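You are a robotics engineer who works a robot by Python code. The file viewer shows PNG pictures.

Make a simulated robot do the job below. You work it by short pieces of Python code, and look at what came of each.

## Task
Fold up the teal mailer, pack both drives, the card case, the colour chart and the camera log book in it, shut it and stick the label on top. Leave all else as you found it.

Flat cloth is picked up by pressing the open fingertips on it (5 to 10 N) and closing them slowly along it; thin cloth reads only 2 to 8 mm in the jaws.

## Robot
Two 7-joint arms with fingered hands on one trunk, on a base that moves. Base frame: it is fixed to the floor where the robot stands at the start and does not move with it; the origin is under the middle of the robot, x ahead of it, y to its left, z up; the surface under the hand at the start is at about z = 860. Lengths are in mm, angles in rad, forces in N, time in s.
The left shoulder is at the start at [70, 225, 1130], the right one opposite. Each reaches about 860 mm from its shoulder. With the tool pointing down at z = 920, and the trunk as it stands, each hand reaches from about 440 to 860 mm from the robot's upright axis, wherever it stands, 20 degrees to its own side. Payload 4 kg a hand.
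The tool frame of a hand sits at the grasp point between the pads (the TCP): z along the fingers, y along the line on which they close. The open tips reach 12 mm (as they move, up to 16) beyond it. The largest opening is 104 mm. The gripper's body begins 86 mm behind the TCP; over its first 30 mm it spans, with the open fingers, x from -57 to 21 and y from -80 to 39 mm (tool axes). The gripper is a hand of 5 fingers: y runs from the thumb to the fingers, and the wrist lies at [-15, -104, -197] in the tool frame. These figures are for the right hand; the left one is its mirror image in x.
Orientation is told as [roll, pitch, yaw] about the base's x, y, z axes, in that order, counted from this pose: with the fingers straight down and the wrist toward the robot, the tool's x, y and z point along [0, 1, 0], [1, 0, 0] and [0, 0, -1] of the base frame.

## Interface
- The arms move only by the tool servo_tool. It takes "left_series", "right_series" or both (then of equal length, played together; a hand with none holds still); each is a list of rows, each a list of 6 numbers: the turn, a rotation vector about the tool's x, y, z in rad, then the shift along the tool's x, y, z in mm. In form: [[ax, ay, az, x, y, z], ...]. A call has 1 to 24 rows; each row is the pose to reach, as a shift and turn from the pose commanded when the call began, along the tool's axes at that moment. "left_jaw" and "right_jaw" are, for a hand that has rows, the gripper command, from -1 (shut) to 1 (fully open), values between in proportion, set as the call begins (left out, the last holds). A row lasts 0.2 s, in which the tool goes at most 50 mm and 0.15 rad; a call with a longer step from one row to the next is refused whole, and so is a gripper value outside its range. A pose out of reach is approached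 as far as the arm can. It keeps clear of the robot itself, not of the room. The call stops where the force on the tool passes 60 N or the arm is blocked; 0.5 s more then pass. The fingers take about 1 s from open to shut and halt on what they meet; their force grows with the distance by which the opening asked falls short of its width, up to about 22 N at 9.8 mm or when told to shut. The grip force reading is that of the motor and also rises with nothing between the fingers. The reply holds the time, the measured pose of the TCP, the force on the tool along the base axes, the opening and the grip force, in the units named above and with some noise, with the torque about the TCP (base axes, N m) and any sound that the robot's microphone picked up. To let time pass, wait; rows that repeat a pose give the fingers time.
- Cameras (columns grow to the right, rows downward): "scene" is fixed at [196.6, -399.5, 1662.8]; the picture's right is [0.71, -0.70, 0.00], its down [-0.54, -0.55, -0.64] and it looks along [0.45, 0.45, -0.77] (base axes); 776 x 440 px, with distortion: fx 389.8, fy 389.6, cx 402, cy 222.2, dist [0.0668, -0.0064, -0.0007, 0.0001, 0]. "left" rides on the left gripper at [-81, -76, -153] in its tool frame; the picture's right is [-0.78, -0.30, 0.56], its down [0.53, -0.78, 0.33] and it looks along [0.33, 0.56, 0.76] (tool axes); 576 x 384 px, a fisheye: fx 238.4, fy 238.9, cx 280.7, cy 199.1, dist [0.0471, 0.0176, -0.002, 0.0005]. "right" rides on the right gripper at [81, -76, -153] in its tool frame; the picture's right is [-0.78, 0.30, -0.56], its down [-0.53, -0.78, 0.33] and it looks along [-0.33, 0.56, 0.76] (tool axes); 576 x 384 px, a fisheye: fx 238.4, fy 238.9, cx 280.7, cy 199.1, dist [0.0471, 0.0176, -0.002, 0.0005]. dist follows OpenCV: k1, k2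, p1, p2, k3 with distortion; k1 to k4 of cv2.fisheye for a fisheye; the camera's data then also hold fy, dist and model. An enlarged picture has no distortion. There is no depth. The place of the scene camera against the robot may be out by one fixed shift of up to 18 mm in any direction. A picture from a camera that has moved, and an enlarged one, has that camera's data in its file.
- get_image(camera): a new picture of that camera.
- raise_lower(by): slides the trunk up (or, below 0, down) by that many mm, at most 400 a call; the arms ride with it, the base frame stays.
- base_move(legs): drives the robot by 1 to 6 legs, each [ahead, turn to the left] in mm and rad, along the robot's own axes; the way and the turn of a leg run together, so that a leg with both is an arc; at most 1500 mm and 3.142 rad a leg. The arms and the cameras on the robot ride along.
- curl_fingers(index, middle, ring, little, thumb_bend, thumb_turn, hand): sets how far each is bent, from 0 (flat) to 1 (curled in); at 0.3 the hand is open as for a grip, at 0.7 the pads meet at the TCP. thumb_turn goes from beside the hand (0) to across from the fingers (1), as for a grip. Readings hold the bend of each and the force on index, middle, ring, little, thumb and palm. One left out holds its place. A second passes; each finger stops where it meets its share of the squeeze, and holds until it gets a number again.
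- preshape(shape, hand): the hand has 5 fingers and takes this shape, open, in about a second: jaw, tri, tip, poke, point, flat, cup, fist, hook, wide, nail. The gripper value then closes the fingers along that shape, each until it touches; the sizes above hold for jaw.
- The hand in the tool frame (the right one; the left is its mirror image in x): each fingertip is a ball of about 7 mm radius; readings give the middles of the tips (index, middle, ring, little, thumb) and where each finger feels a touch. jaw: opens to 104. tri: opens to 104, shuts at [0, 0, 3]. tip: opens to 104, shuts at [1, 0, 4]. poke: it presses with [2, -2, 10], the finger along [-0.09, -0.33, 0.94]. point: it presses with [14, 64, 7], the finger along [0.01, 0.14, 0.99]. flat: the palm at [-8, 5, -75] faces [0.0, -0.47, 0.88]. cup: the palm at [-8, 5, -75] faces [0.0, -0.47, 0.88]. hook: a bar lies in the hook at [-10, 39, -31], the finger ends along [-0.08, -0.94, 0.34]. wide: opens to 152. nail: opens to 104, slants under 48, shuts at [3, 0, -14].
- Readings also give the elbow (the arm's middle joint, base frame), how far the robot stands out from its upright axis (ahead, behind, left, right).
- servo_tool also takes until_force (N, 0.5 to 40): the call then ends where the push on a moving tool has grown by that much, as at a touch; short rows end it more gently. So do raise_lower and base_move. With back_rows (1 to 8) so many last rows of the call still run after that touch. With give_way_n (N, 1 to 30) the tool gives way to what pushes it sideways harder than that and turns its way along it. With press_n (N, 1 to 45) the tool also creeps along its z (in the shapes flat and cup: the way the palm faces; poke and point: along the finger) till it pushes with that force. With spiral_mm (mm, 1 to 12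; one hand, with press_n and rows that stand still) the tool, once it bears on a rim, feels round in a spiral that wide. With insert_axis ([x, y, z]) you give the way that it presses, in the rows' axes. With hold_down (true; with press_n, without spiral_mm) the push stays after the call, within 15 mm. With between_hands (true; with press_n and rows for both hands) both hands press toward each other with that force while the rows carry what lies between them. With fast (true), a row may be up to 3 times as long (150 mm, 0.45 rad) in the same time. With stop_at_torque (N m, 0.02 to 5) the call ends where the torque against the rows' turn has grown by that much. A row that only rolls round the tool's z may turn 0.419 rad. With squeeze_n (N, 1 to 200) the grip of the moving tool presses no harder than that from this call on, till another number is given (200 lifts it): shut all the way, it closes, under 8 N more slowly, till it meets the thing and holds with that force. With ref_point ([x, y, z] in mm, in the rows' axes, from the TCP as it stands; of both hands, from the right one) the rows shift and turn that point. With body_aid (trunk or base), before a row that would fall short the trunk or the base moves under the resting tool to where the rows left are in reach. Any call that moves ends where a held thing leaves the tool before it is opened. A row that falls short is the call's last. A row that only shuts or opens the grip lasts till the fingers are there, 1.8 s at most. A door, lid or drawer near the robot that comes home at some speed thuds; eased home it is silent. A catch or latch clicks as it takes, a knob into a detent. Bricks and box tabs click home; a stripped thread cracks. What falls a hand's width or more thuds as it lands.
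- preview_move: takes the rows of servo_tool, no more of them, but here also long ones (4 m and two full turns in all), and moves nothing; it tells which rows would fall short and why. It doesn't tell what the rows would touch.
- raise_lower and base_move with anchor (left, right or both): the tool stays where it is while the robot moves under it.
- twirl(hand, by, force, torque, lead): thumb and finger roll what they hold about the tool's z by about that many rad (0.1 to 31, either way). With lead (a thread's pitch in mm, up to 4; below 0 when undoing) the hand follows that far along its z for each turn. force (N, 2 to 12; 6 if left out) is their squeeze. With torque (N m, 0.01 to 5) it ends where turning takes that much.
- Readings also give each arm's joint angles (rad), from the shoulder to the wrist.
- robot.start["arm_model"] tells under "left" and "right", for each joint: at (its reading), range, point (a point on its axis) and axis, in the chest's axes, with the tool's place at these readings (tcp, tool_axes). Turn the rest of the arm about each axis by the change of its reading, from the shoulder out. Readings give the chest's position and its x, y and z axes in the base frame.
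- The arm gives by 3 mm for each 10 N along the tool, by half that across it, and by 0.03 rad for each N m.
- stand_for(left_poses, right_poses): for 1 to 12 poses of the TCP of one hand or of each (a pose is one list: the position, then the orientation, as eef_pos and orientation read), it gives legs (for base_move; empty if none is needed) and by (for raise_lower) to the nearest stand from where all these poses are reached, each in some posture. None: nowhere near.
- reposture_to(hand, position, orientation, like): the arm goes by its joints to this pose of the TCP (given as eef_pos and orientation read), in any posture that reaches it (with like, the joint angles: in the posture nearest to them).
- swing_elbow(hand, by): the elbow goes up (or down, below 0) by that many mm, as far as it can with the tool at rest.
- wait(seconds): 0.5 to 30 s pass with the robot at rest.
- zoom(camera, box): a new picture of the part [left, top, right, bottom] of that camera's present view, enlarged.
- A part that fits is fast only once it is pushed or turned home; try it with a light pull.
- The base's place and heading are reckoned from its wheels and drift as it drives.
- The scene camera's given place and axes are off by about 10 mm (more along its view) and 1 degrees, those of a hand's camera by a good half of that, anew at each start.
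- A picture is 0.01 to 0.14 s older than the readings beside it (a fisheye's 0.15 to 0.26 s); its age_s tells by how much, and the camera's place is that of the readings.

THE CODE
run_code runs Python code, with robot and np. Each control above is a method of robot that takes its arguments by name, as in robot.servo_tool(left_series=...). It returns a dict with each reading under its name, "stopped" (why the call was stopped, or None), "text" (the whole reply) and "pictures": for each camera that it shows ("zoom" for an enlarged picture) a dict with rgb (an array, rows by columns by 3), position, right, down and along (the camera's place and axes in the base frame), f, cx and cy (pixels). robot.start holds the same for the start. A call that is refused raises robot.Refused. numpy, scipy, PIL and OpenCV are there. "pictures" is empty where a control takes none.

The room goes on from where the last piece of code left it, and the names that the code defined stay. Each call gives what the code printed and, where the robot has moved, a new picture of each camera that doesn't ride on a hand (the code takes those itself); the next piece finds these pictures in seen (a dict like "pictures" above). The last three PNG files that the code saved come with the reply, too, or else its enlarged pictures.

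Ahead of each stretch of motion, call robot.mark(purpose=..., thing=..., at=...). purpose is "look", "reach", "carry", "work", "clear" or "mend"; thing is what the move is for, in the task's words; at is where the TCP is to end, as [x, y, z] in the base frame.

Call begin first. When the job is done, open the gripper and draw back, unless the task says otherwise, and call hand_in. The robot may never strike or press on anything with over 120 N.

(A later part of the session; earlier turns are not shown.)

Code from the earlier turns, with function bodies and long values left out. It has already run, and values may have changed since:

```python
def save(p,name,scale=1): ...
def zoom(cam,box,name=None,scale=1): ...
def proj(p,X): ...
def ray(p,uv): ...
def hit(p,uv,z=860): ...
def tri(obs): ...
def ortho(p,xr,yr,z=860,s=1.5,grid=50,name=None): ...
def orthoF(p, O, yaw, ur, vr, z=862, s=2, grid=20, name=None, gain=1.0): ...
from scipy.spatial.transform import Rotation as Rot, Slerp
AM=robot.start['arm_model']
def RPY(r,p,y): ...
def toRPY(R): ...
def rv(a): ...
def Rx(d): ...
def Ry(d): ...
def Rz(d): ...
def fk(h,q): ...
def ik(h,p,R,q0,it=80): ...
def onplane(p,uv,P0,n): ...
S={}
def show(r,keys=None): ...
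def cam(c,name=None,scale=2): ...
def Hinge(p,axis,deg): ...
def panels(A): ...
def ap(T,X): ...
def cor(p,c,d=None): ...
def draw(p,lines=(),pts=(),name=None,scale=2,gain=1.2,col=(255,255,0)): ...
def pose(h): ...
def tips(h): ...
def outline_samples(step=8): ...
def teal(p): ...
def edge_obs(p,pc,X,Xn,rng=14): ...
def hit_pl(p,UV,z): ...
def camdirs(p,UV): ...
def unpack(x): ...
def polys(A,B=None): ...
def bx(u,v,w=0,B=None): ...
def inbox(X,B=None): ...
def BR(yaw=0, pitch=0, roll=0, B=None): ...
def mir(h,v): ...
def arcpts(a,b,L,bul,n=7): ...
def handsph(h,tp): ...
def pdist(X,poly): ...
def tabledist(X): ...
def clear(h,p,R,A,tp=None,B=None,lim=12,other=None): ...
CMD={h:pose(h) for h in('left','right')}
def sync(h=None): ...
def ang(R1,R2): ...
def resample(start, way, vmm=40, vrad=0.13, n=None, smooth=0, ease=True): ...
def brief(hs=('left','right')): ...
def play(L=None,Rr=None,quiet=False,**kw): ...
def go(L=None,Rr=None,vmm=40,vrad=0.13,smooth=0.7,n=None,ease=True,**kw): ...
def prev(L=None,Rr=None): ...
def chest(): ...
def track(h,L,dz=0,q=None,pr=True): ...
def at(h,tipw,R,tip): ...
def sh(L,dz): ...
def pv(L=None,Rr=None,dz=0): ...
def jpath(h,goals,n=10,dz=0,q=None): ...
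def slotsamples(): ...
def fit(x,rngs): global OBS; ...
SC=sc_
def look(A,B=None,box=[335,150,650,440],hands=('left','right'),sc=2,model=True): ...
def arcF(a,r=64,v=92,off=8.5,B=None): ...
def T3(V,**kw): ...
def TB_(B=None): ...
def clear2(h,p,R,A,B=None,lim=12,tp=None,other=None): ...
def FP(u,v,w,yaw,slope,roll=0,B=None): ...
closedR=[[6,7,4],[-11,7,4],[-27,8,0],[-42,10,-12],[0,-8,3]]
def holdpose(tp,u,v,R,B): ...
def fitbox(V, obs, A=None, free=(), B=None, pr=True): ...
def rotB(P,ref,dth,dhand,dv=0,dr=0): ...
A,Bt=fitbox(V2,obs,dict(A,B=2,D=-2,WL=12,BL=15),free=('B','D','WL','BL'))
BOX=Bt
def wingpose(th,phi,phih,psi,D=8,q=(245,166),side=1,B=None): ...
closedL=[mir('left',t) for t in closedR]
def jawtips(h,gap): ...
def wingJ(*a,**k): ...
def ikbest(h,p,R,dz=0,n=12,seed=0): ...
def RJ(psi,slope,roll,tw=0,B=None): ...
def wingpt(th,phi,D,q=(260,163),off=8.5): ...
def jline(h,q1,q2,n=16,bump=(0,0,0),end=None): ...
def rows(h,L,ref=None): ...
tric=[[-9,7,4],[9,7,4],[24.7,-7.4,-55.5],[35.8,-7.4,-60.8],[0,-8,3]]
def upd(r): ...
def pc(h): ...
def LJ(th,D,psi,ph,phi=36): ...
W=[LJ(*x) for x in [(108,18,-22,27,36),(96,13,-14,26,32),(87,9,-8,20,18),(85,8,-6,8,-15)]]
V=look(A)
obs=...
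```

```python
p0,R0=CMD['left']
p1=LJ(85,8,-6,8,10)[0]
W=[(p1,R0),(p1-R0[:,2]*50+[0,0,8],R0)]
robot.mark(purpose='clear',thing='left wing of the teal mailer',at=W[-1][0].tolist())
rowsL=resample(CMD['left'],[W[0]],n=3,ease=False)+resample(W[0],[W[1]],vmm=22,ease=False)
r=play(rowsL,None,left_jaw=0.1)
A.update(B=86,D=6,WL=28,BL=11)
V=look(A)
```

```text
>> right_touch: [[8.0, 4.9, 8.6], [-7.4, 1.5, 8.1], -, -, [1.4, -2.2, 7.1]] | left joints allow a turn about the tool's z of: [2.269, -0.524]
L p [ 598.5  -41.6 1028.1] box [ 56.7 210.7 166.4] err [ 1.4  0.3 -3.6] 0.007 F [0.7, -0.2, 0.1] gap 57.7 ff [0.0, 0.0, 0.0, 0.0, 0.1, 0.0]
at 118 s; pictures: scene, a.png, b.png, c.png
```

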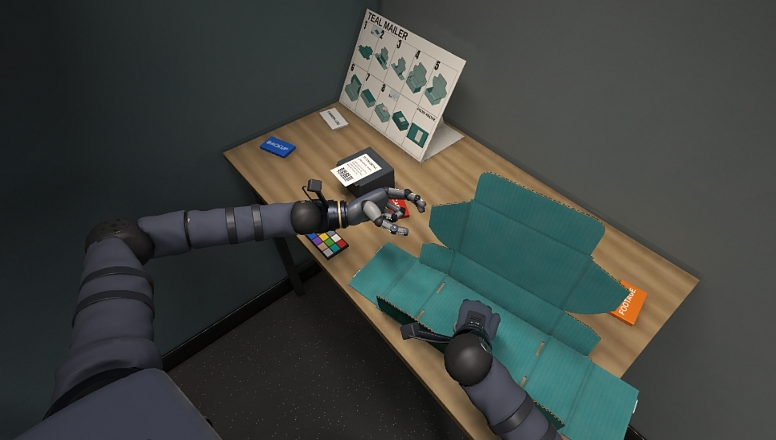

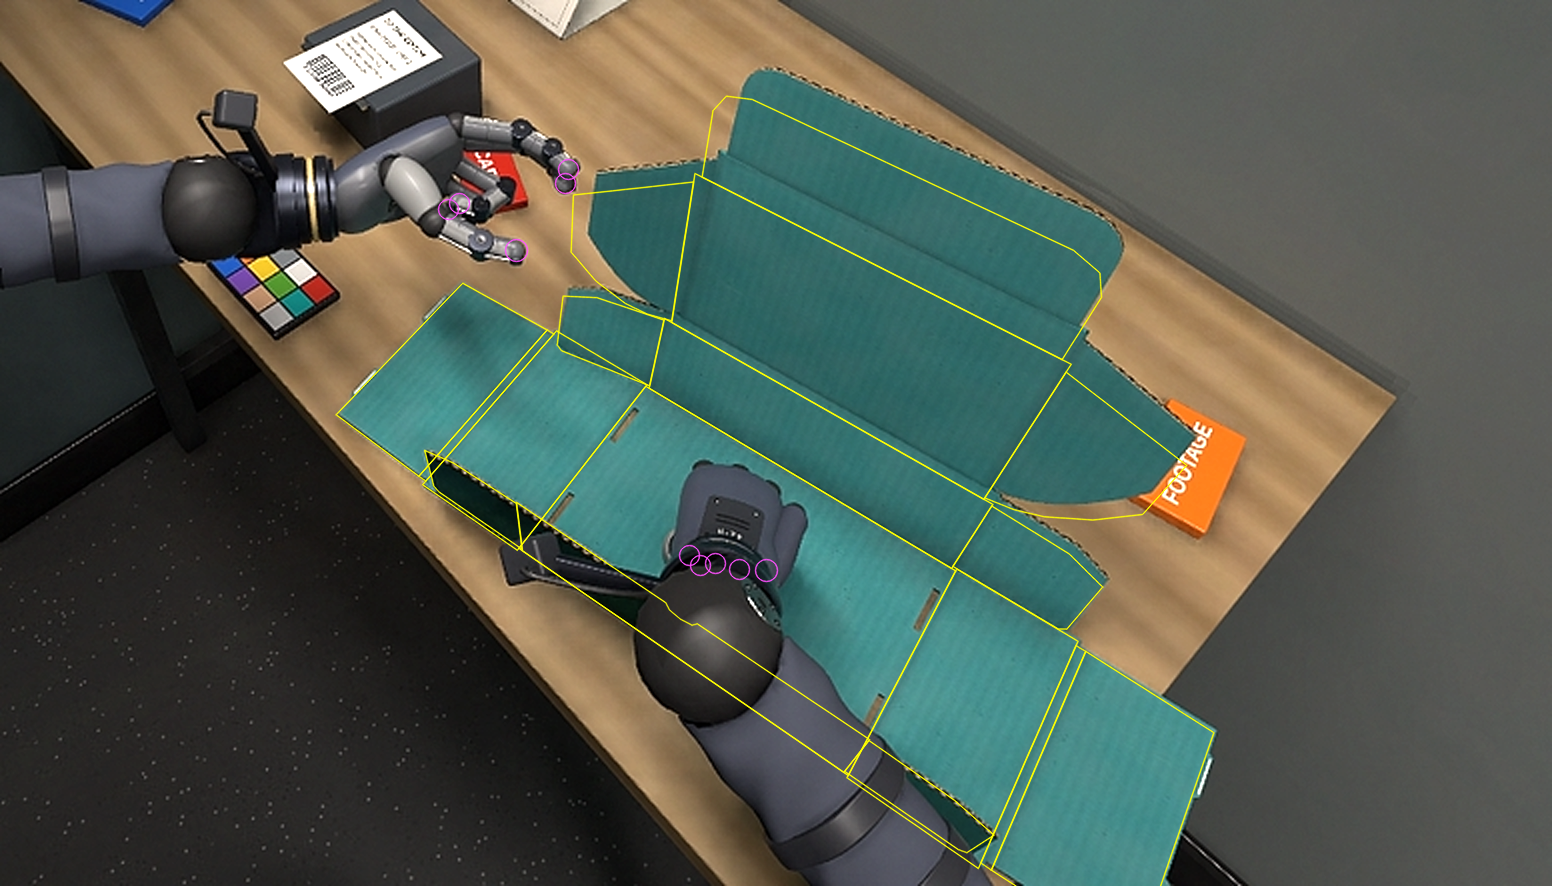

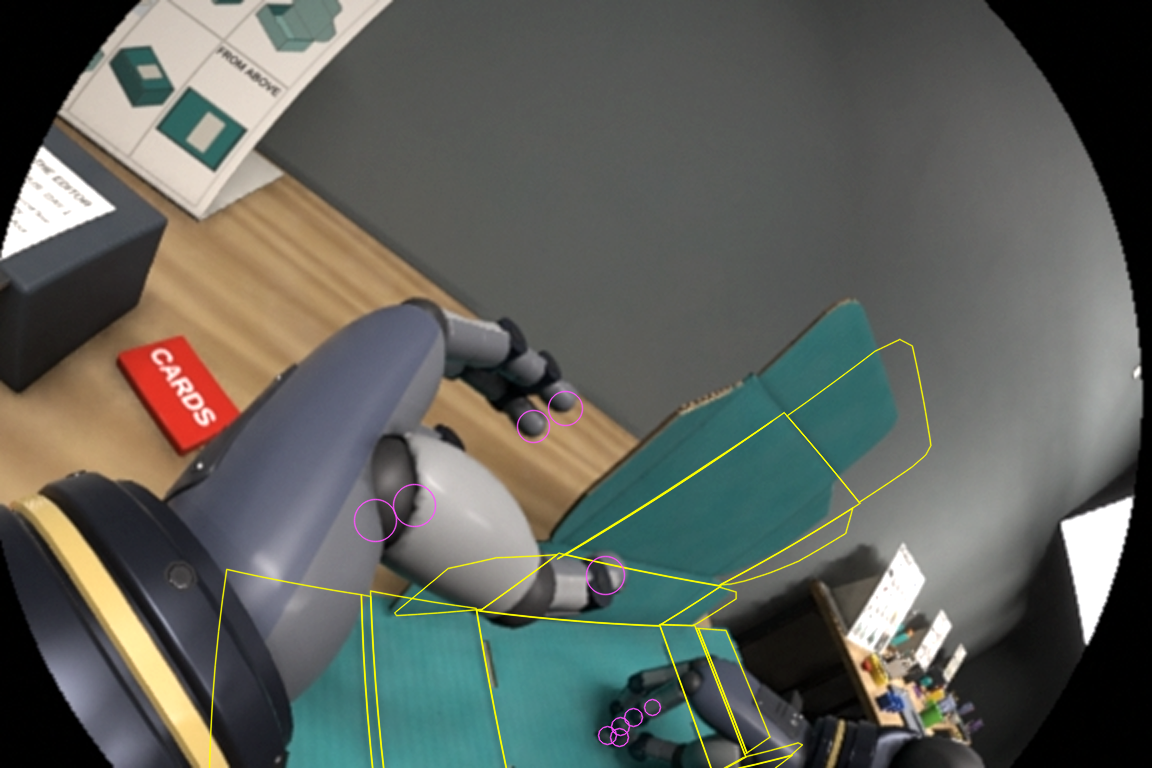

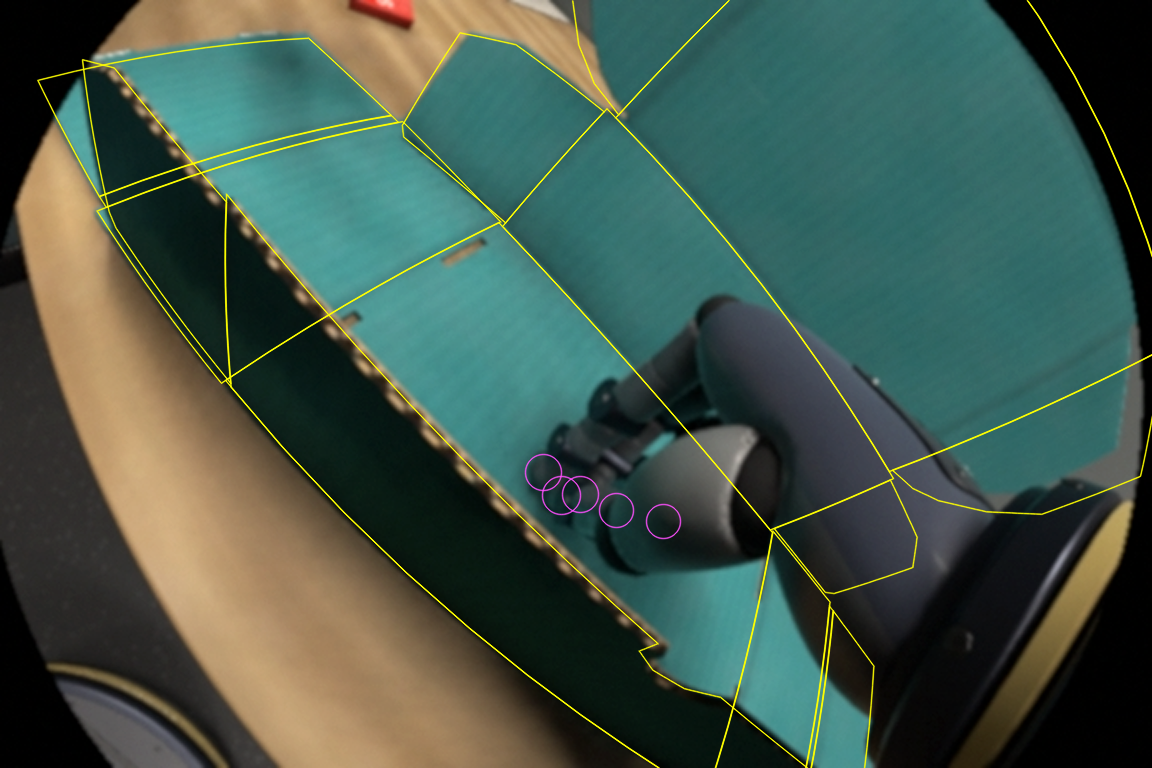

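```python
obs=[('scene',(720,152),'D',(330,117)),('scene',(1088,329),'D',(330,-117)),('left',(756,373),'D',(330,117)),('scene',(597,172),'WL',(298,191)),('left',(682,405),'WL',(298,191)),('scene',(1107,577),'BR',(150,-201)),('scene',(569,289),'BL',(150,201)),('right',(463,33),'BL',(150,201)),('scene',(1214,731),'IR',(78,-300.5)),('scene',(463,284),'IL',(78,300.5)),('scene',(337,413),'IL',(-78,300.5)),('scene',(428,452),'FL',(-150,201))]
a,b=fitbox(V,obs,A,free=('B','D','WL','BL','F'))
print(S['chest'] if 'chest' in S else [k for k in S if 'left' not in k and 'right' not in k])
```

```text
{'x': 574.8, 'y': -259.1, 'yaw': 8.7, 'z': 861.7} {'F': 84.5, 'B': 79.7, 'D': 5.4, 'WL': 26.1, 'BL': 12.5} [2.8 0.8 2.2 3.7 2.3 0.2 1.1 3.1 0.6 0.9 1.3 1.9]
['stopped', 'time_s', 'robot x, y, heading', 'stands out', 'chest position', 'chest axes', 'arm_model']
at 118 s; pictures: none, as the robot has not moved
```

```python
A.update(F=84.5,B=79,D=5,WL=26,BL=12); BOX.update(x=574.3,y=-258.8,yaw=8.65)
def pframe(A,n,B=None):
    T0=TB_(B); T=panels(A)[n][0]; return T0,T
def ppt(A,n,q,off=0,B=None):
    T0,T=pframe(A,n,B); M=T0[:3,:3]@T[:3,:3]
    return ap(T0,ap(T,[q[0],q[1],0])*SC)+M[:,2]*off, M
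def flappose(h,n,a,R,d=54,hh=48,gap=0,A0=None,tp=None,k=0,B=None):
    AA=dict(A0 or A); AA[n]=a; e=1 if n[0]=='B' else -1; s=1 if n[1]=='L' else -1
    tp=tp if tp is not None else (closedR if h=='right' else closedL)
    X,M=ppt(AA,n,(e*(83+hh),s*(123+d)),-8.5,B); p,_=at(h,X,R,tp[k])
    C,Rr,N=handsph(h,tp); pl=polys(AA,B)[n]
    for it in range(30):
        dd=(pdist(C@R.T+p,pl)-Rr-1.5); m=dd.min()
        if m>-0.3: break
        p=p+M[:,2]*m*0.8
    return (p-M[:,2]*gap,R),AA,N[dd.argmin()]
tric_=np.array(tric); print(tric_, closedR)
RL=BR(-70,-22); tl=np.array(tric_)
low=max(range(5),key=lambda i:-(RL@tl[i])[2]); print(low,[(RL@t)[2].round(1) for t in tl])
LH=at('left',bx(-12,78,1.5+7),RL,tl[low]); print(LH[0],clear2('left',*LH,A,tp=tl)); track('left',[LH])
print('FR')
FRs=[(0,15,-55),(30,25,-55),(60,42,-55),(90,58,-55),(112,68,-55),(130,74,-55)]
for a_,y_,p_ in FRs:
    P,AA,c=flappose('right','FR',a_,BR(y_,p_),d=46 if a_<50 else 54); print(a_,inbox(P[0]).round(),c,clear('right',*P,AA,tp=closedR,other=(LH[0],LH[1],tl)))
track('right',[flappose('right','FR',a_,BR(y_,p_))[0] for a_,y_,p_ in FRs])
print('BR')
A1=dict(A,FR=95)
BRs=[(0,75,-45),(30,72,-48),(60,68,-50),(90,62,-52),(112,58,-54),(130,55,-55)]
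for a_,y_,p_ in BRs:
    P,AA,c=flappose('right','BR',a_,BR(y_,p_),d=58,hh=42,A0=A1); print(a_,inbox(P[0]).round(),c,clear('right',*P,AA,tp=closedR,other=(LH[0],LH[1],tl)))
track('right',[flappose('right','BR',a_,BR(y_,p_),d=58,hh=42)[0] for a_,y_,p_ in BRs])
```

```text
[[ -9.    7.    4. ]
 [  9.    7.    4. ]
 [ 24.7  -7.4 -55.5]
 [ 35.8  -7.4 -60.8]
 [  0.   -8.    3. ]] [[6, 7, 4], [-11, 7, 4], [-27, 8, 0], [-42, 10, -12], [0, -8, 3]]
4 [np.float64(-1.1), np.float64(-1.1), np.float64(48.7), np.float64(53.6), np.float64(-5.8)]
[ 553.72 -189.02  875.98] {'base': ('tT', 0), 'table': ('tT', 2)}
  q [ 1.72  0.67 -2.13  1.75 -0.32  0.21  1.82] e 0 0.00 margin 0.43 elbow [ 338.  416. 1161.] wrist [ 496.  190. 1019.]
FR
0 [-106. -174.   42.] r7 {'FR': ('r7', 0)}
30 [ -75. -173.   45.] iT {'FR': ('iT', 1)}
60 [ -46. -164.   47.] iT {'FR': ('iT', 1)}
90 [ -32. -139.   49.] iT {'FR': ('iT', 1)}
112 [ -31. -118.   48.] iT {'FR': ('iT', 1)}
130 [ -36. -102.   48.] iT {'FR': ('iT', 1)}
  q [-0.02  1.37 -0.87  2.45 -1.15 -0.96  2.01] e 0 0.00 margin 0.06 elbow [  81. -545. 1048.] wrist [ 216. -291.  931.]
  q [ 0.01  1.39 -0.74  2.32 -1.24 -0.67  2.25] e 0 0.00 margin 0.20 elbow [  85. -547. 1058.] wrist [ 264. -326.  934.]
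  q [ 0.63  1.41 -1.25  2.11 -1.84 -0.47  2.96] e 0 0.01 margin 0.04 elbow [ 118. -547. 1075.] wrist [ 328. -365.  936.]
  q [ 1.88  1.13 -2.53  1.92 -1.97 -0.82  2.96] e 51 0.41 margin 0.04 elbow [ 218. -519. 1160.] wrist [ 405. -366.  964.]
  q [ 1.92  1.   -2.53  1.84 -2.06 -0.94  2.96] e 89 0.60 margin 0.04 elbow [ 251. -497. 1179.] wrist [ 443. -348.  986.]
  q [ 1.94  0.93 -2.53  1.81 -2.09 -1.01  2.96] e 104 0.67 margin 0.04 elbow [ 269. -482. 1188.] wrist [ 460. -332.  994.]
BR
0 [ 112. -187.   35.] i5 {'BR': ('i5', 0)}
30 [  76. -186.   41.] i5 {'BR': ('i5', 0)}
60 [  48. -166.   46.] i7 {'BR': ('i7', 0)}
90 [  35. -139.   48.] iT {'BR': ('iT', 1)}
112 [  36. -117.   48.] iT {'BR': ('iT', 1)}
130 [  41. -101.   47.] mT {'BR': ('mT', 0)}
  q [ 0.81  0.49 -0.15  0.88  1.87 -1.49 -1.44] e 0 0.00 margin 0.51 elbow [ 295. -378.  942.] wrist [ 597. -449.  961.]
  q [ 0.6   0.49  0.    1.17  1.86 -1.44 -1.32] e 0 0.00 margin 0.57 elbow [ 251. -380.  901.] wrist [ 549. -447.  956.]
  q [ 0.43  0.48  0.06  1.42  1.85 -1.31 -1.22] e 0 0.00 margin 0.70 elbow [ 210. -378.  872.] wrist [ 507. -423.  954.]
  q [ 0.31  0.44  0.07  1.62  1.79 -1.13 -1.14] e 0 0.00 margin 0.84 elbow [ 179. -366.  851.] wrist [ 473. -387.  948.]
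  q [ 0.25  0.4   0.04  1.69  1.74 -1.01 -1.12] e 0 0.00 margin 0.80 elbow [ 166. -354.  841.] wrist [ 460. -359.  940.]
  q [ 0.24  0.38  0.    1.72  1.7  -0.91 -1.11] e 0 0.00 margin 0.78 elbow [ 162. -347.  837.] wrist [ 456. -338.  935.]
at 118 s; pictures: none, as the robot has not moved
```

```python
print(np.round(S['right_joint angles'],2),np.round(S['left_joint angles'],2)); print(np.round(AM['right']['range'],2).tolist(), S['stands out'])
print('R now',inbox(pose('right')[0]), Rot.from_matrix(BR().T@pose('right')[1]).as_rotvec(degrees=True).round())
for dz in (0,80):
    print('dz',dz)
    print(ikbest('right',*flappose('right','BR',0,BR(75,-45),d=58,hh=42)[0],dz=dz))
    print(ikbest('right',*flappose('right','FR',0,BR(50,-45),d=40)[0],dz=dz))
    print(ikbest('right',*flappose('right','FR',130,BR(74,-45))[0],dz=dz))
    print(ikbest('left',*LH,dz=dz))
```

```text
[ 0.91  0.46 -1.08  2.04  0.43 -1.53  0.97] [ 1.33  1.11 -1.57  1.74  0.54  0.24  2.33]
[[-1.15, 2.97], [-0.4, 2.57], [-2.57, 2.57], [0.03, 2.51], [-2.86, 2.86], [-2.01, 2.01], [-3.0, 3.0]] [670.0, 270.0, 579.0, 430.0]
R now [-21.9  18.3  11.6] [ -7.   1. -16.]
dz 0
[(0, 0.47, [0.8, 0.45, -0.06, 0.88, 1.78, -1.53, -1.43]), (0, 0.77, [1.0, 0.75, -0.95, 0.88, -0.56, 1.24, 1.51]), (498, 0.04, [1.92, 0.71, -2.53, 1.23, -2.14, -1.15, 2.96]), (659, 0.04, [1.2, 0.39, -0.15, 0.14, -1.41, 1.6, -2.96])]
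[(0, 0.24, [-0.77, 1.3, 0.26, 2.27, -0.01, 0.23, 1.03]), (0, 0.24, [-0.38, 0.55, 0.37, 2.27, 1.69, -0.88, -0.91]), (7, 0.04, [-0.67, 1.98, -0.23, 2.27, -1.75, -0.78, 2.96]), (38, 0.04, [1.97, 0.11, 2.53, 2.28, 1.9, 1.95, -0.07])]
[(0, 0.71, [0.26, 0.57, -0.06, 1.8, 1.84, -1.18, -1.04]), (0, 0.71, [0.65, 1.09, -0.88, 1.8, -0.54, 0.67, 1.63]), (388, 0.04, [2.13, 0.95, -2.53, 1.94, -2.13, -0.79, 2.96]), (400, 0.04, [0.36, 0.28, 0.17, 1.72, -1.55, 1.49, -2.96])]
[(0, 0.31, [1.8, 0.62, -2.25, 1.75, 0.15, 0.2, 1.41]), (0, 0.77, [0.75, 0.56, -0.77, 1.75, 1.41, -0.98, -0.54]), (239, 0.04, [0.96, 0.67, -1.06, 1.72, -1.57, 0.78, -2.96])]
dz 80
[(0, 0.43, [0.82, 0.38, 0.01, 0.59, 1.68, -1.58, -1.69]), (0, 0.56, [0.94, 0.6, -0.9, 0.59, -0.6, 1.35, 1.32]), (427, 0.04, [1.62, 0.62, -2.53, 0.96, -2.11, -1.25, 2.96]), (708, 0.04, [1.12, 0.37, -0.13, 0.09, -1.43, 1.6, -2.96])]
[(0, 0.42, [-0.51, 1.09, -0.09, 2.1, -0.34, 0.33, 1.13]), (0, 0.42, [-0.4, 0.38, 0.32, 2.1, 1.72, -0.96, -1.21]), (45, 0.04, [0.87, 1.46, -1.74, 2.1, -2.12, -0.53, 2.96]), (451, 0.04, [-0.22, 0.21, 0.46, 2.03, -1.56, 1.23, -2.96])]
[(0, 0.8, [0.18, 0.48, -0.06, 1.65, 1.83, -1.21, -1.28]), (0, 0.86, [0.48, 0.97, -0.82, 1.65, -0.57, 0.74, 1.46]), (288, 0.04, [1.81, 0.84, -2.53, 1.73, -2.09, -0.91, 2.96]), (486, 0.04, [0.31, 0.25, 0.16, 1.52, -1.55, 1.48, -2.96])]
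[(0, 0.44, [1.53, 0.62, -2.13, 1.63, 0.04, 0.19, 1.34]), (0, 0.88, [0.59, 0.5, -0.73, 1.63, 1.38, -0.93, -0.74]), (308, 0.04, [0.8, 0.6, -1.02, 1.59, -1.57, 0.74, -2.96])]
at 118 s; pictures: none, as the robot has not moved
```

```python
def chk(L=None,Rr=None,AA=None,tl=None,tr=None,B=None,lim=10,step=1):
    AA=AA or A; n=max(len(L or []),len(Rr or []))
    for i in range(0,n,step):
        l=(L[min(i,len(L)-1)] if L else pose('left')); r=(Rr[min(i,len(Rr)-1)] if Rr else pose('right'))
        a_=AA[min(i,len(AA)-1)] if isinstance(AA,list) else AA
        tl_=S['left_fingertips'] if tl is None else tl; tr_=S['right_fingertips'] if tr is None else tr
        o=[]
        if L:
            c=clear2('left',*l,a_,B=B,lim=lim,tp=tl_,other=(r[0],r[1],tr_))
            if c: o.append(('L',inbox(l[0],B).round().tolist(),c))
        if Rr:
            c=clear2('right',*r,a_,B=B,lim=lim,tp=tr_,other=None if L else (l[0],l[1],tl_))
            if c: o.append(('R',inbox(r[0],B).round().tolist(),c))
        if o: print(i,o)
RL=BR(-68,-14); LH=at('left',bx(-10,76,1.5+7),RL,tric[4])
FRs=[(0,32,-42,42),(30,38,-44,48),(60,48,-47,52),(90,60,-50,54),(112,68,-52,54),(130,74,-52,54)]
FRp=[flappose('right','FR',a_,BR(y_,p_),d=d_) for a_,y_,p_,d_ in FRs]
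for P,AA,c in FRp: print(AA['FR'],inbox(P[0]).round(),c,clear('right',*P,AA,tp=closedR,other=(LH[0],LH[1],tric)))
pre=flappose('right','FR',0,BR(32,-42),d=42,gap=9)[0]
pr,Rr0=pose('right')
WR_=[(pr+[0,0,5],Rr0),(bx(-20,0,70),BR(-10,-4)),(bx(-35,-60,125),BR(5,-18)),(bx(-110,-150,120),BR(25,-36)),(pre[0]+Rz(BOX['yaw'])@[-8,0,35],pre[1]),pre]
WL_=[(bx(20,205,175),Rot.from_matrix(CMD['left'][1]).as_matrix()),(bx(0,150,170),BR(-62,-40,-35)),(bx(-10,85,120),BR(-68,-16,-5)),(LH[0]+[0,0,30],RL),(LH[0]+[0,0,6],RL)]
print(Rot.from_matrix((BR().T@CMD['left'][1])).as_rotvec(degrees=True).round(), ang(CMD['left'][1],RL))
for rr in(-35,35): print(rr,ang(CMD['left'][1],BR(-62,-40,rr)))
rR=resample(CMD['right'],WR_,40,0.13,None,0.7); rL=resample(CMD['left'],WL_,40,0.13,None,0.7); print(len(rR),len(rL))
```

```text
0 [-118. -171.   43.] r6 {'FR': ('r6', 0)}
30 [ -78. -179.   46.] m6 {'FR': ('m6', 0)}
60 [ -47. -163.   48.] iT {'FR': ('iT', 1)}
90 [ -32. -139.   49.] iT {'FR': ('iT', 1)}
112 [ -31. -118.   49.] iT {'FR': ('iT', 1)}
130 [ -36. -102.   48.] iT {'FR': ('iT', 1)}
[ -8. -84.  -4.] 1.7467694954507593
-35 1.3079448362890342
35 1.9207868731790467
14 20
at 118 s; pictures: none, as the robot has not moved
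```

```python
def withrot(start,pts,Rend,t0=0,t1=1):
    P=[start[0]]+[np.asarray(p,float) for p in pts]; c=np.cumsum([0]+[np.linalg.norm(b-a) for a,b in zip(P[:-1],P[1:])]); c=c/c[-1]
    sl=Slerp([0,1],Rot.from_matrix([start[1],Rend]))
    return [(p,sl(np.clip((t-t0)/(t1-t0),0,1)).as_matrix()) for p,t in zip(P[1:],c[1:])]
FRs=[(0,30,-55,38),(30,36,-55,46),(60,48,-55,52),(90,60,-54,54),(112,68,-53,54),(130,74,-52,54)]
FRp=[flappose('right','FR',a_,BR(y_,p_),d=d_) for a_,y_,p_,d_ in FRs]
for P,AA,c in FRp: print(AA['FR'],inbox(P[0]).round(),c,clear('right',*P,AA,tp=closedR,other=(LH[0],LH[1],tric)))
pre=flappose('right','FR',0,BR(30,-55),d=38,gap=8)[0]
WR_=[(pr+[0,0,8],Rr0),(bx(-18,0,70),BR(-10,-4)),(bx(-25,-60,122),BR(5,-16)),(bx(-100,-150,122),BR(24,-38)),(bx(-128,-168,80),BR(30,-52)),pre]
WL_=withrot(CMD['left'],[bx(25,195,172),bx(0,140,160),bx(-10,88,115),LH[0]+[0,0,40],LH[0]+[0,0,6]],RL,0,0.72)
n=20
rR=resample(CMD['right'],WR_,40,0.13,17,0.7); rL=resample(CMD['left'],WL_,40,0.13,n,0.7); print(len(rR),len(rL))
chk(rL,rR,tl=tric,tr=closedR)
pv(rL,rR+[rR[-1]]*(len(rL)-len(rR)))
track('right',rR[::3]+[pre]); print(); track('left',rL[::3])
```

```text
0 [-113. -167.   41.] r7 {'FR': ('r7', 0)}
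30 [ -76. -175.   45.] m7 {'FR': ('m7', 0)}
60 [ -47. -163.   47.] iT {'FR': ('iT', 1)}
90 [ -32. -139.   49.] iT {'FR': ('iT', 1)}
112 [ -31. -118.   49.] iT {'FR': ('iT', 1)}
130 [ -36. -102.   48.] iT {'FR': ('iT', 1)}
17 20
0 [('R', [-22.0, 16.0, 11.0], {'base': ('tT', -2), 'table': ('tT', 0)})]
15 [('R', [-122.0, -167.0, 56.0], {'FR': ('r7', 9)})]
16 [('R', [-121.0, -167.0, 40.0], {'FR': ('r7', 8)})]
17 [('R', [-121.0, -167.0, 40.0], {'FR': ('r7', 8)})]
18 [('R', [-121.0, -167.0, 40.0], {'FR': ('r7', 8)})]
19 [('L', [-7.0, 69.0, 19.0], {'base': ('tT', 6), 'table': ('tT', 8)}), ('R', [-121.0, -167.0, 40.0], {'FR': ('r7', 8)})]
right hand would fall short: row 11, 12, 13, 14, 15, 16, 17, 18, 19, 20 (row 11: joint 4 at its end (1 is at the shoulder); short by 17.0 mm and 0.07 rad; another posture of the arm reaches the last pose; with body_aid the robot looks for a place from which the rows are in reach)
  q [ 1.06  0.51 -1.24  2.03  0.5  -1.49  1.12] e 0 0.00 margin 0.48 elbow [ 331. -370.  989.] wrist [ 401.  -75. 1056.]
  q [ 1.36  0.47 -1.44  2.02  0.69 -1.67  1.51] e 0 0.00 margin 0.34 elbow [ 366. -358. 1070.] wrist [ 400.  -51. 1102.]
  q [ 1.49  0.61 -1.46  2.16  0.71 -1.66  1.54] e 0 0.00 margin 0.35 elbow [ 351. -398. 1108.] wrist [ 378.  -90. 1134.]
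  q [ 1.18  0.97 -1.19  2.47  0.47 -1.42  1.26] e 0 0.00 margin 0.04 elbow [ 260. -486. 1059.] wrist [ 315. -187. 1120.]
  q [ 0.6   1.54 -0.94  2.47 -0.09 -0.73  1.5 ] e 88 0.17 margin 0.04 elbow [  94. -554. 1115.] wrist [ 286. -319. 1052.]
  q [ 0.18  1.55 -1.04  2.44 -1.35 -0.76  2.34] e 0 0.00 margin 0.07 elbow [  84. -555. 1109.] wrist [ 224. -327.  951.]
  q [ 0.09  1.5  -0.99  2.39 -1.45 -0.77  2.38] e 0 0.00 margin 0.13 elbow [  84. -553. 1092.] wrist [ 225. -328.  929.]

  q [ 1.49  1.12 -1.76  1.76  0.72  0.27  2.16] e 0 0.00 margin 0.75 elbow [ 231.  513. 1113.] wrist [ 480.  346. 1033.]
  q [ 1.66  1.11 -1.91  1.78  0.43  0.33  2.25] e 0 0.00 margin 0.65 elbow [ 233.  512. 1137.] wrist [ 481.  342. 1056.]
  q [ 1.78  1.04 -2.01  1.79  0.2   0.35  2.27] e 0 0.00 margin 0.56 elbow [ 250.  501. 1160.] wrist [ 489.  320. 1078.]
  q [ 1.9   0.95 -2.1   1.79  0.02  0.36  2.27] e 0 0.00 margin 0.47 elbow [ 269.  482. 1187.] wrist [ 495.  287. 1100.]
  q [ 1.98  0.82 -2.17  1.79 -0.13  0.36  2.23] e 0 0.00 margin 0.39 elbow [ 291.  456. 1212.] wrist [ 501.  250. 1113.]
  q [ 2.05  0.67 -2.27  1.79 -0.21  0.31  2.15] e 0 0.00 margin 0.29 elbow [ 314.  418. 1242.] wrist [ 501.  205. 1115.]
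  q [ 1.97  0.51 -2.36  1.76 -0.12  0.19  1.87] e 0 0.00 margin 0.20 elbow [ 346.  375. 1232.] wrist [ 500.  167. 1060.]
at 118 s; pictures: scene
```

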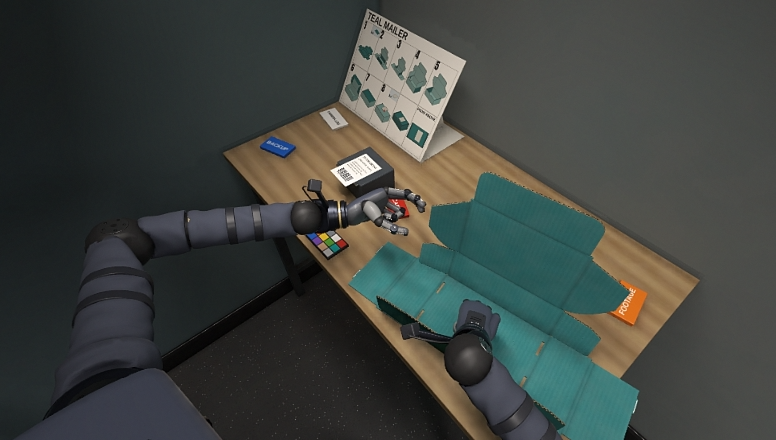

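```python
BRs=[(0,78,-48,62,38),(25,74,-50,60,40),(55,70,-52,58,42),(85,64,-53,57,43),(110,60,-54,57,43),(130,56,-55,57,43)]
BRp=[flappose('right','BR',a_,BR(y_,p_),d=d_,hh=h_) for a_,y_,p_,d_,h_ in BRs]
for P,AA,c in BRp: print(AA['BR'],inbox(P[0]).round(),c,clear('right',*P,AA,tp=closedR,other=(LH[0],LH[1],tric),lim=20))
pre=flappose('right','BR',0,BR(78,-48),d=62,hh=38,gap=7)[0]; pb=inbox(pre[0]); print(pb)
WR_=[(pr+[0,0,12],Rr0)]+withrot((pr+[0,0,12],Rr0),[bx(-12,-10,55),bx(0,-90,70),bx(15,-170,62),bx(55,-228,50),bx(pb[0]-8,-228,42)],pre[1],0.05,0.9)+[pre]
rR=resample(CMD['right'],WR_,40,0.13,20,0.6); print(len(rR),len(rL))
chk(rL,rR,tl=tric,tr=closedR)
pv(rL+[rL[-1]]*(len(rR)-len(rL)),rR)
track('right',rR[::3]+[pre]);
```

```text
0 [ 111. -190.   31.] i5 {'BR': ('i5', 0), 'table': ('tT', 16)}
25 [  81. -189.   38.] i5 {'BR': ('i5', 0)}
55 [  52. -170.   45.] i7 {'BR': ('i7', 0)}
85 [  38. -143.   49.] iT {'BR': ('iT', 1)}
110 [  37. -119.   49.] iT {'BR': ('iT', 1)}
130 [  42. -102.   47.] mT {'B': ('lT', 12), 'FR': ('cam', 19), 'BR': ('mT', 0)}
[ 118.25 -190.41   29.18]
20 20
0 [('R', [-21.0, 15.0, 11.0], {'base': ('tT', -2), 'table': ('tT', 0)})]
17 [('R', [104.0, -218.0, 40.0], {'BR': ('i7', 7)})]
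18 [('R', [115.0, -201.0, 33.0], {'BR': ('i5', 5)})]
19 [('L', [-7.0, 69.0, 19.0], {'base': ('tT', 6), 'table': ('tT', 8)}), ('R', [118.0, -190.0, 29.0], {'BR': ('i4', 6)})]
every row is in reach
  q [ 1.04  0.53 -1.22  2.04  0.51 -1.46  1.08] e 0 0.00 margin 0.47 elbow [ 327. -375.  986.] wrist [ 402.  -82. 1055.]
  q [ 1.06  0.75 -1.13  2.13  0.65 -1.22  0.91] e 0 0.00 margin 0.38 elbow [ 296. -436. 1012.] wrist [ 405. -154. 1085.]
  q [ 0.9   0.99 -0.96  2.11  0.92 -0.81  0.53] e 0 0.00 margin 0.40 elbow [ 229. -492. 1018.] wrist [ 415. -250. 1073.]
  q [ 0.64  1.09 -0.7   1.94  1.61 -0.59 -0.31] e 0 0.00 margin 0.57 elbow [ 180. -512. 1008.] wrist [ 438. -342. 1044.]
  q [ 0.4   0.72 -0.09  1.62  1.82 -1.14 -0.91] e 0 0.00 margin 0.86 elbow [ 185. -442.  908.] wrist [ 478. -424. 1010.]
  q [ 0.63  0.57 -0.01  1.13  1.89 -1.52 -1.29] e 0 0.00 margin 0.49 elbow [ 249. -404.  918.] wrist [ 545. -484.  974.]
  q [ 0.9   0.43 -0.01  0.66  1.75 -1.65 -1.55] e 0 0.00 margin 0.35 elbow [ 317. -363.  958.] wrist [ 609. -469.  948.]
  q [ 0.9   0.41  0.    0.65  1.73 -1.65 -1.56] e 0 0.00 margin 0.36 elbow [ 320. -355.  957.] wrist [ 613. -458.  944.]
at 118 s; pictures: scene
```

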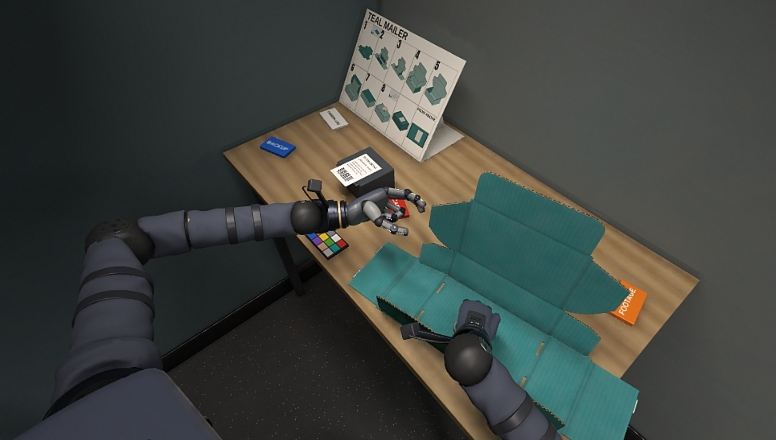

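```python
robot.mark(purpose='reach',thing='back right corner flap of the teal mailer (left hand to hold its base)',at=pre[0].tolist())
r=play(rL,rR,left_jaw=-1)
print(np.round(S['right_joint angles'],2),np.round(S['left_joint angles'],2),S['left_fingertips'],S['right_fingertips'])
V=look(A)
```

```text
>> left joints allow a turn about the tool's z of: [6.283, -3.491] | right joints allow a turn about the tool's z of: [1.222, -0.175]
L p [ 558.  -190.7  879.8] box [-5.9 69.8 18.1] err [ 1.4  0.5 -1.2] 0.007 F [0.2, 0.0, -0.4] gap 0.0 ff [0.1, 0.0, 0.0, 0.1, 0.1, 0.0]
R p [ 720.5 -428.7  889.7] box [ 119. -190.   28.] err [ 0.7  0.6 -1.2] 0.007 F [-0.5, 0.0, 0.0] gap 0.2 ff [0.0, 0.0, 0.0, 0.0, 0.0, 0.1]
[ 0.95  0.57 -0.56  0.66  2.26 -1.48 -1.62] [ 1.89  0.55 -2.28  1.74 -0.45  0.2   2.12] [[-8.3, 2.4, 3.9], [11.0, -1.8, 0.9], [25.0, -3.9, -64.9], [36.6, -5.4, -70.4], [0.4, -0.4, -0.3]] [[7.1, 3.8, 4.8], [-11.5, 5.2, 4.2], [-26.8, 3.7, -0.2], [-42.7, 4.6, -11.2], [-1.0, -1.9, 1.1]]
at 123 s; pictures: scene, a.png, b.png, c.png
```

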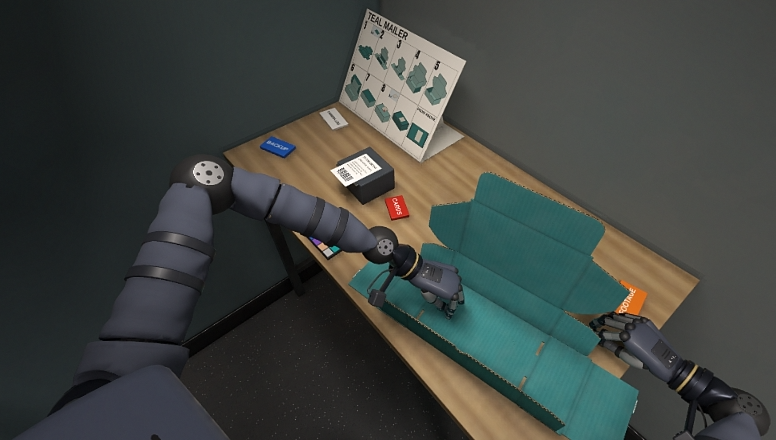

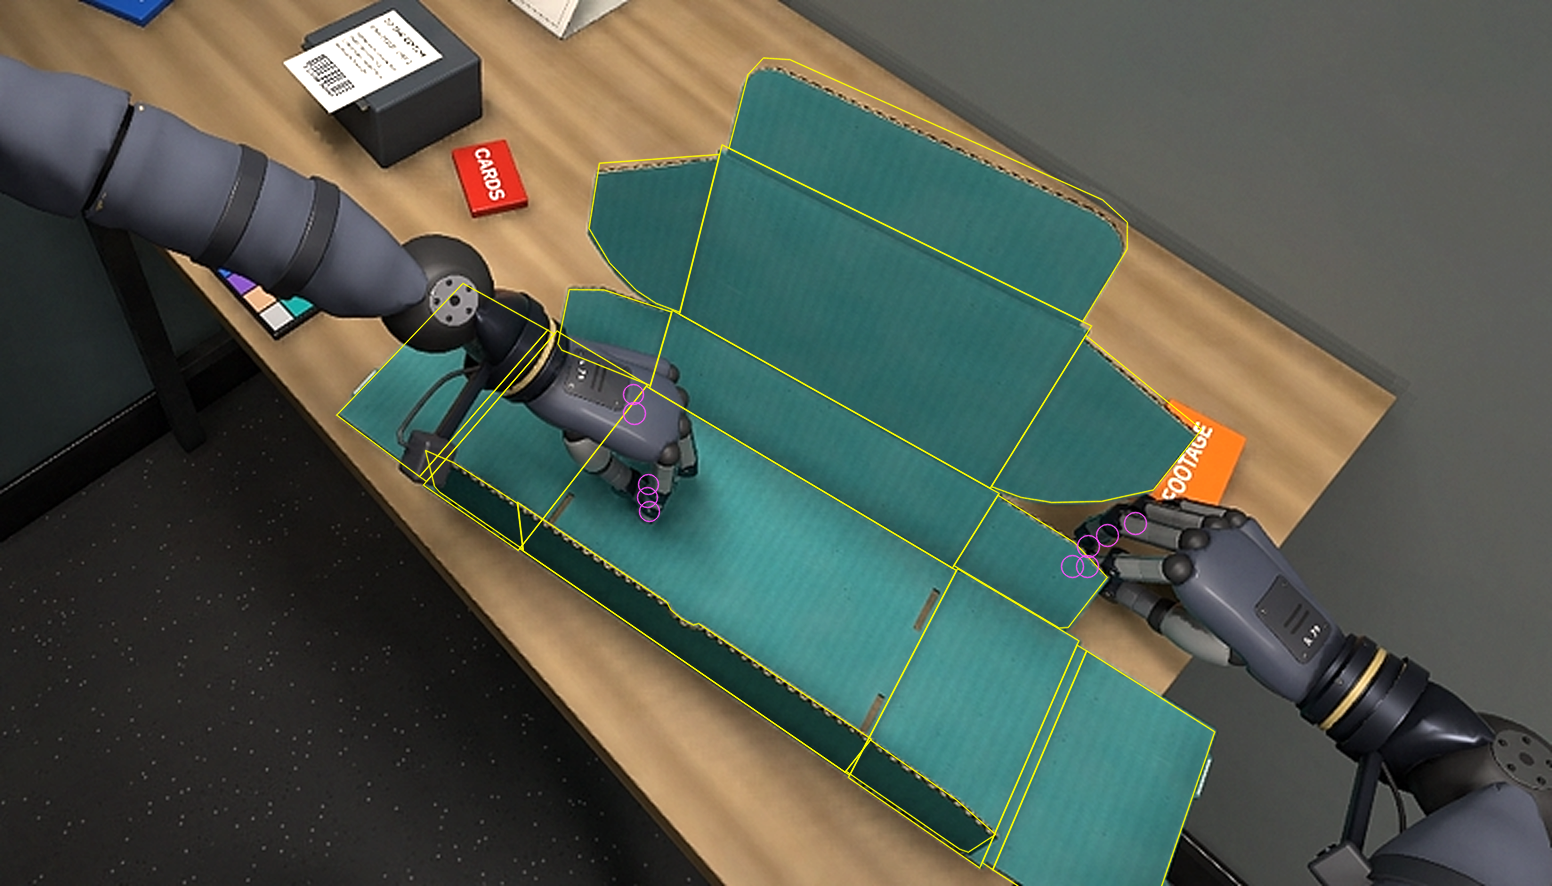

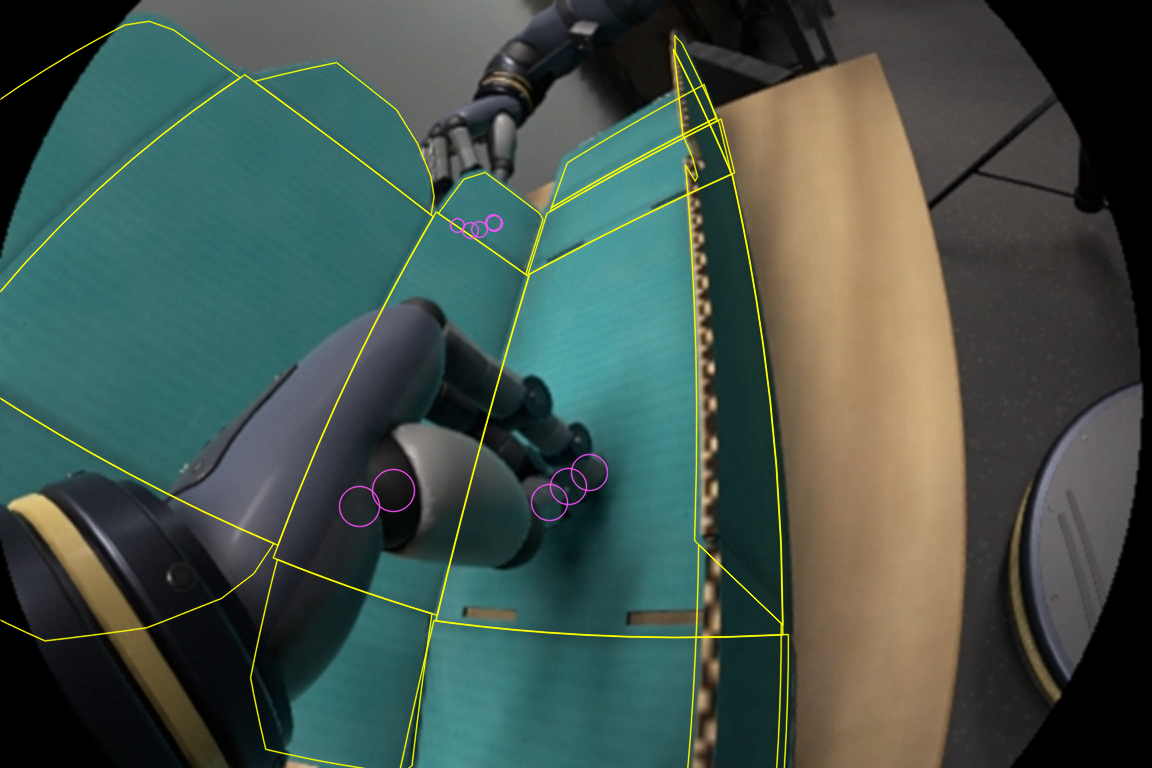

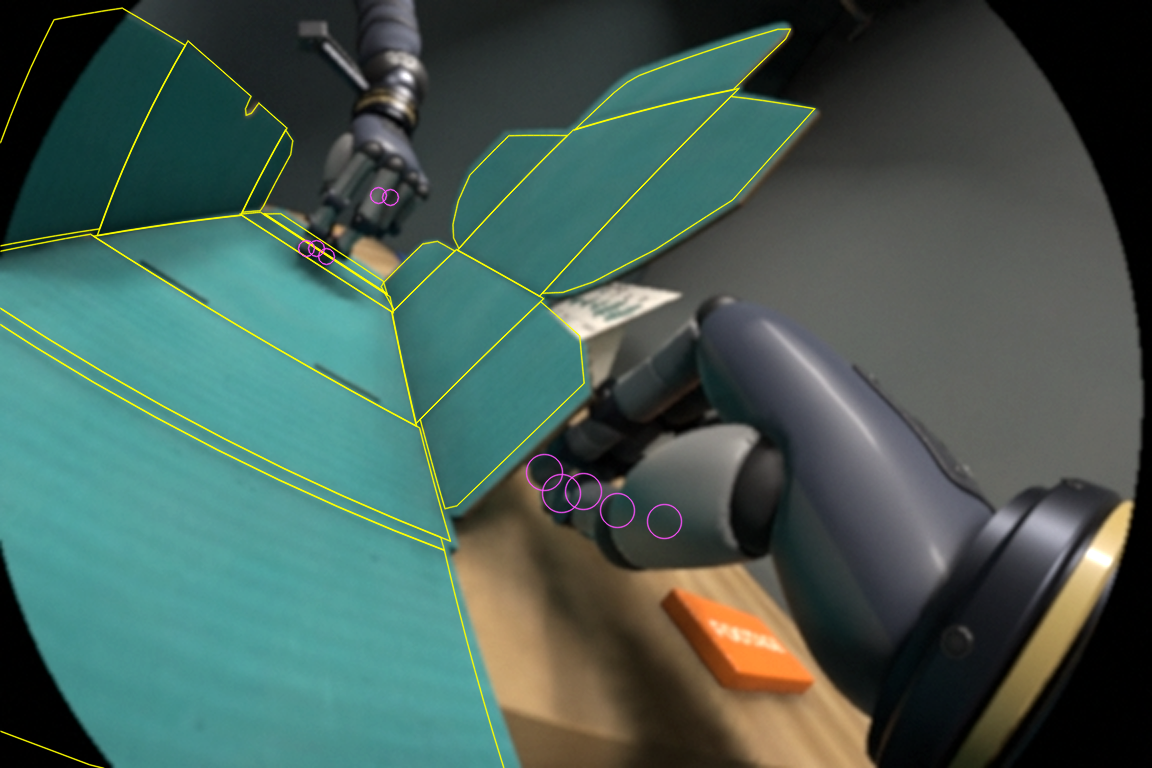

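```python
tR=S['right_fingertips']; closedR2=[list(t) for t in tR]; triL=[list(t) for t in S['left_fingertips']]
BRs=[(0,78,-48,56,38),(25,74,-50,56,40),(55,70,-52,56,42),(85,64,-53,56,43),(110,60,-54,56,43),(130,56,-55,56,43)]
BRp=[flappose('right','BR',a_,BR(y_,p_),d=d_,hh=h_,tp=closedR2) for a_,y_,p_,d_,h_ in BRs]
for P,AA,c in BRp: print(AA['BR'],inbox(P[0]).round(),c,clear('right',*P,AA,lim=15))
pL=CMD['left'][0]; LP=(pL-[0,0,18],CMD['left'][1])
rL=resample(CMD['left'],[LP],n=3,ease=False)
first=(BRp[0][0][0]+Rz(BOX['yaw'])@[3,0,0],BRp[0][0][1])
rR=resample(CMD['right'],[first],n=3,ease=False)+resample(first,[x[0] for x in BRp[1:]],vmm=16,vrad=0.1,smooth=0.4)
print(len(rR))
robot.mark(purpose='work',thing='back right corner flap of the teal mailer',at=rR[-1][0].tolist())
r=play(rL,rR)
A.update(BR=130)
V=look(A)
```

```text
0 [ 113. -183.   33.] i4 {'BR': ('i4', 0)}
25 [  84. -184.   41.] i5 {'BR': ('i5', 0)}
55 [  55. -167.   48.] iT {'BR': ('iT', 0)}
85 [  40. -143.   52.] iT {'BR': ('iT', 0)}
110 [  39. -119.   52.] iT {'BR': ('iT', 0)}
130 [  44. -102.   50.] mT {'B': ('lT', 12), 'BR': ('mT', 0)}
13
  >> left joints allow a turn about the tool's z of: [6.283, -3.491] | right joints allow a turn about the tool's z of: [1.047, -2.618]
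L p [ 559.9 -190.4  873.3] box [-3.9 69.8 11.6] err [ 3.3  0.8 10.3] 0.015 F [-1.8, 1.2, 18.3] gap 0.0 ff [0.0, 0.0, 0.0, 0.0, 0.0, 0.0]
R p [ 632.8 -353.8  911.2] box [  43.5 -102.7   49.5] err [-0.6 -0.4 -0.9] 0.005 F [-1.0, 0.2, 0.4] gap 0.2 ff [0.1, 0.0, 0.0, 0.1, 0.0, 0.0]
at 127 s; pictures: scene, a.png, b.png, c.png
```

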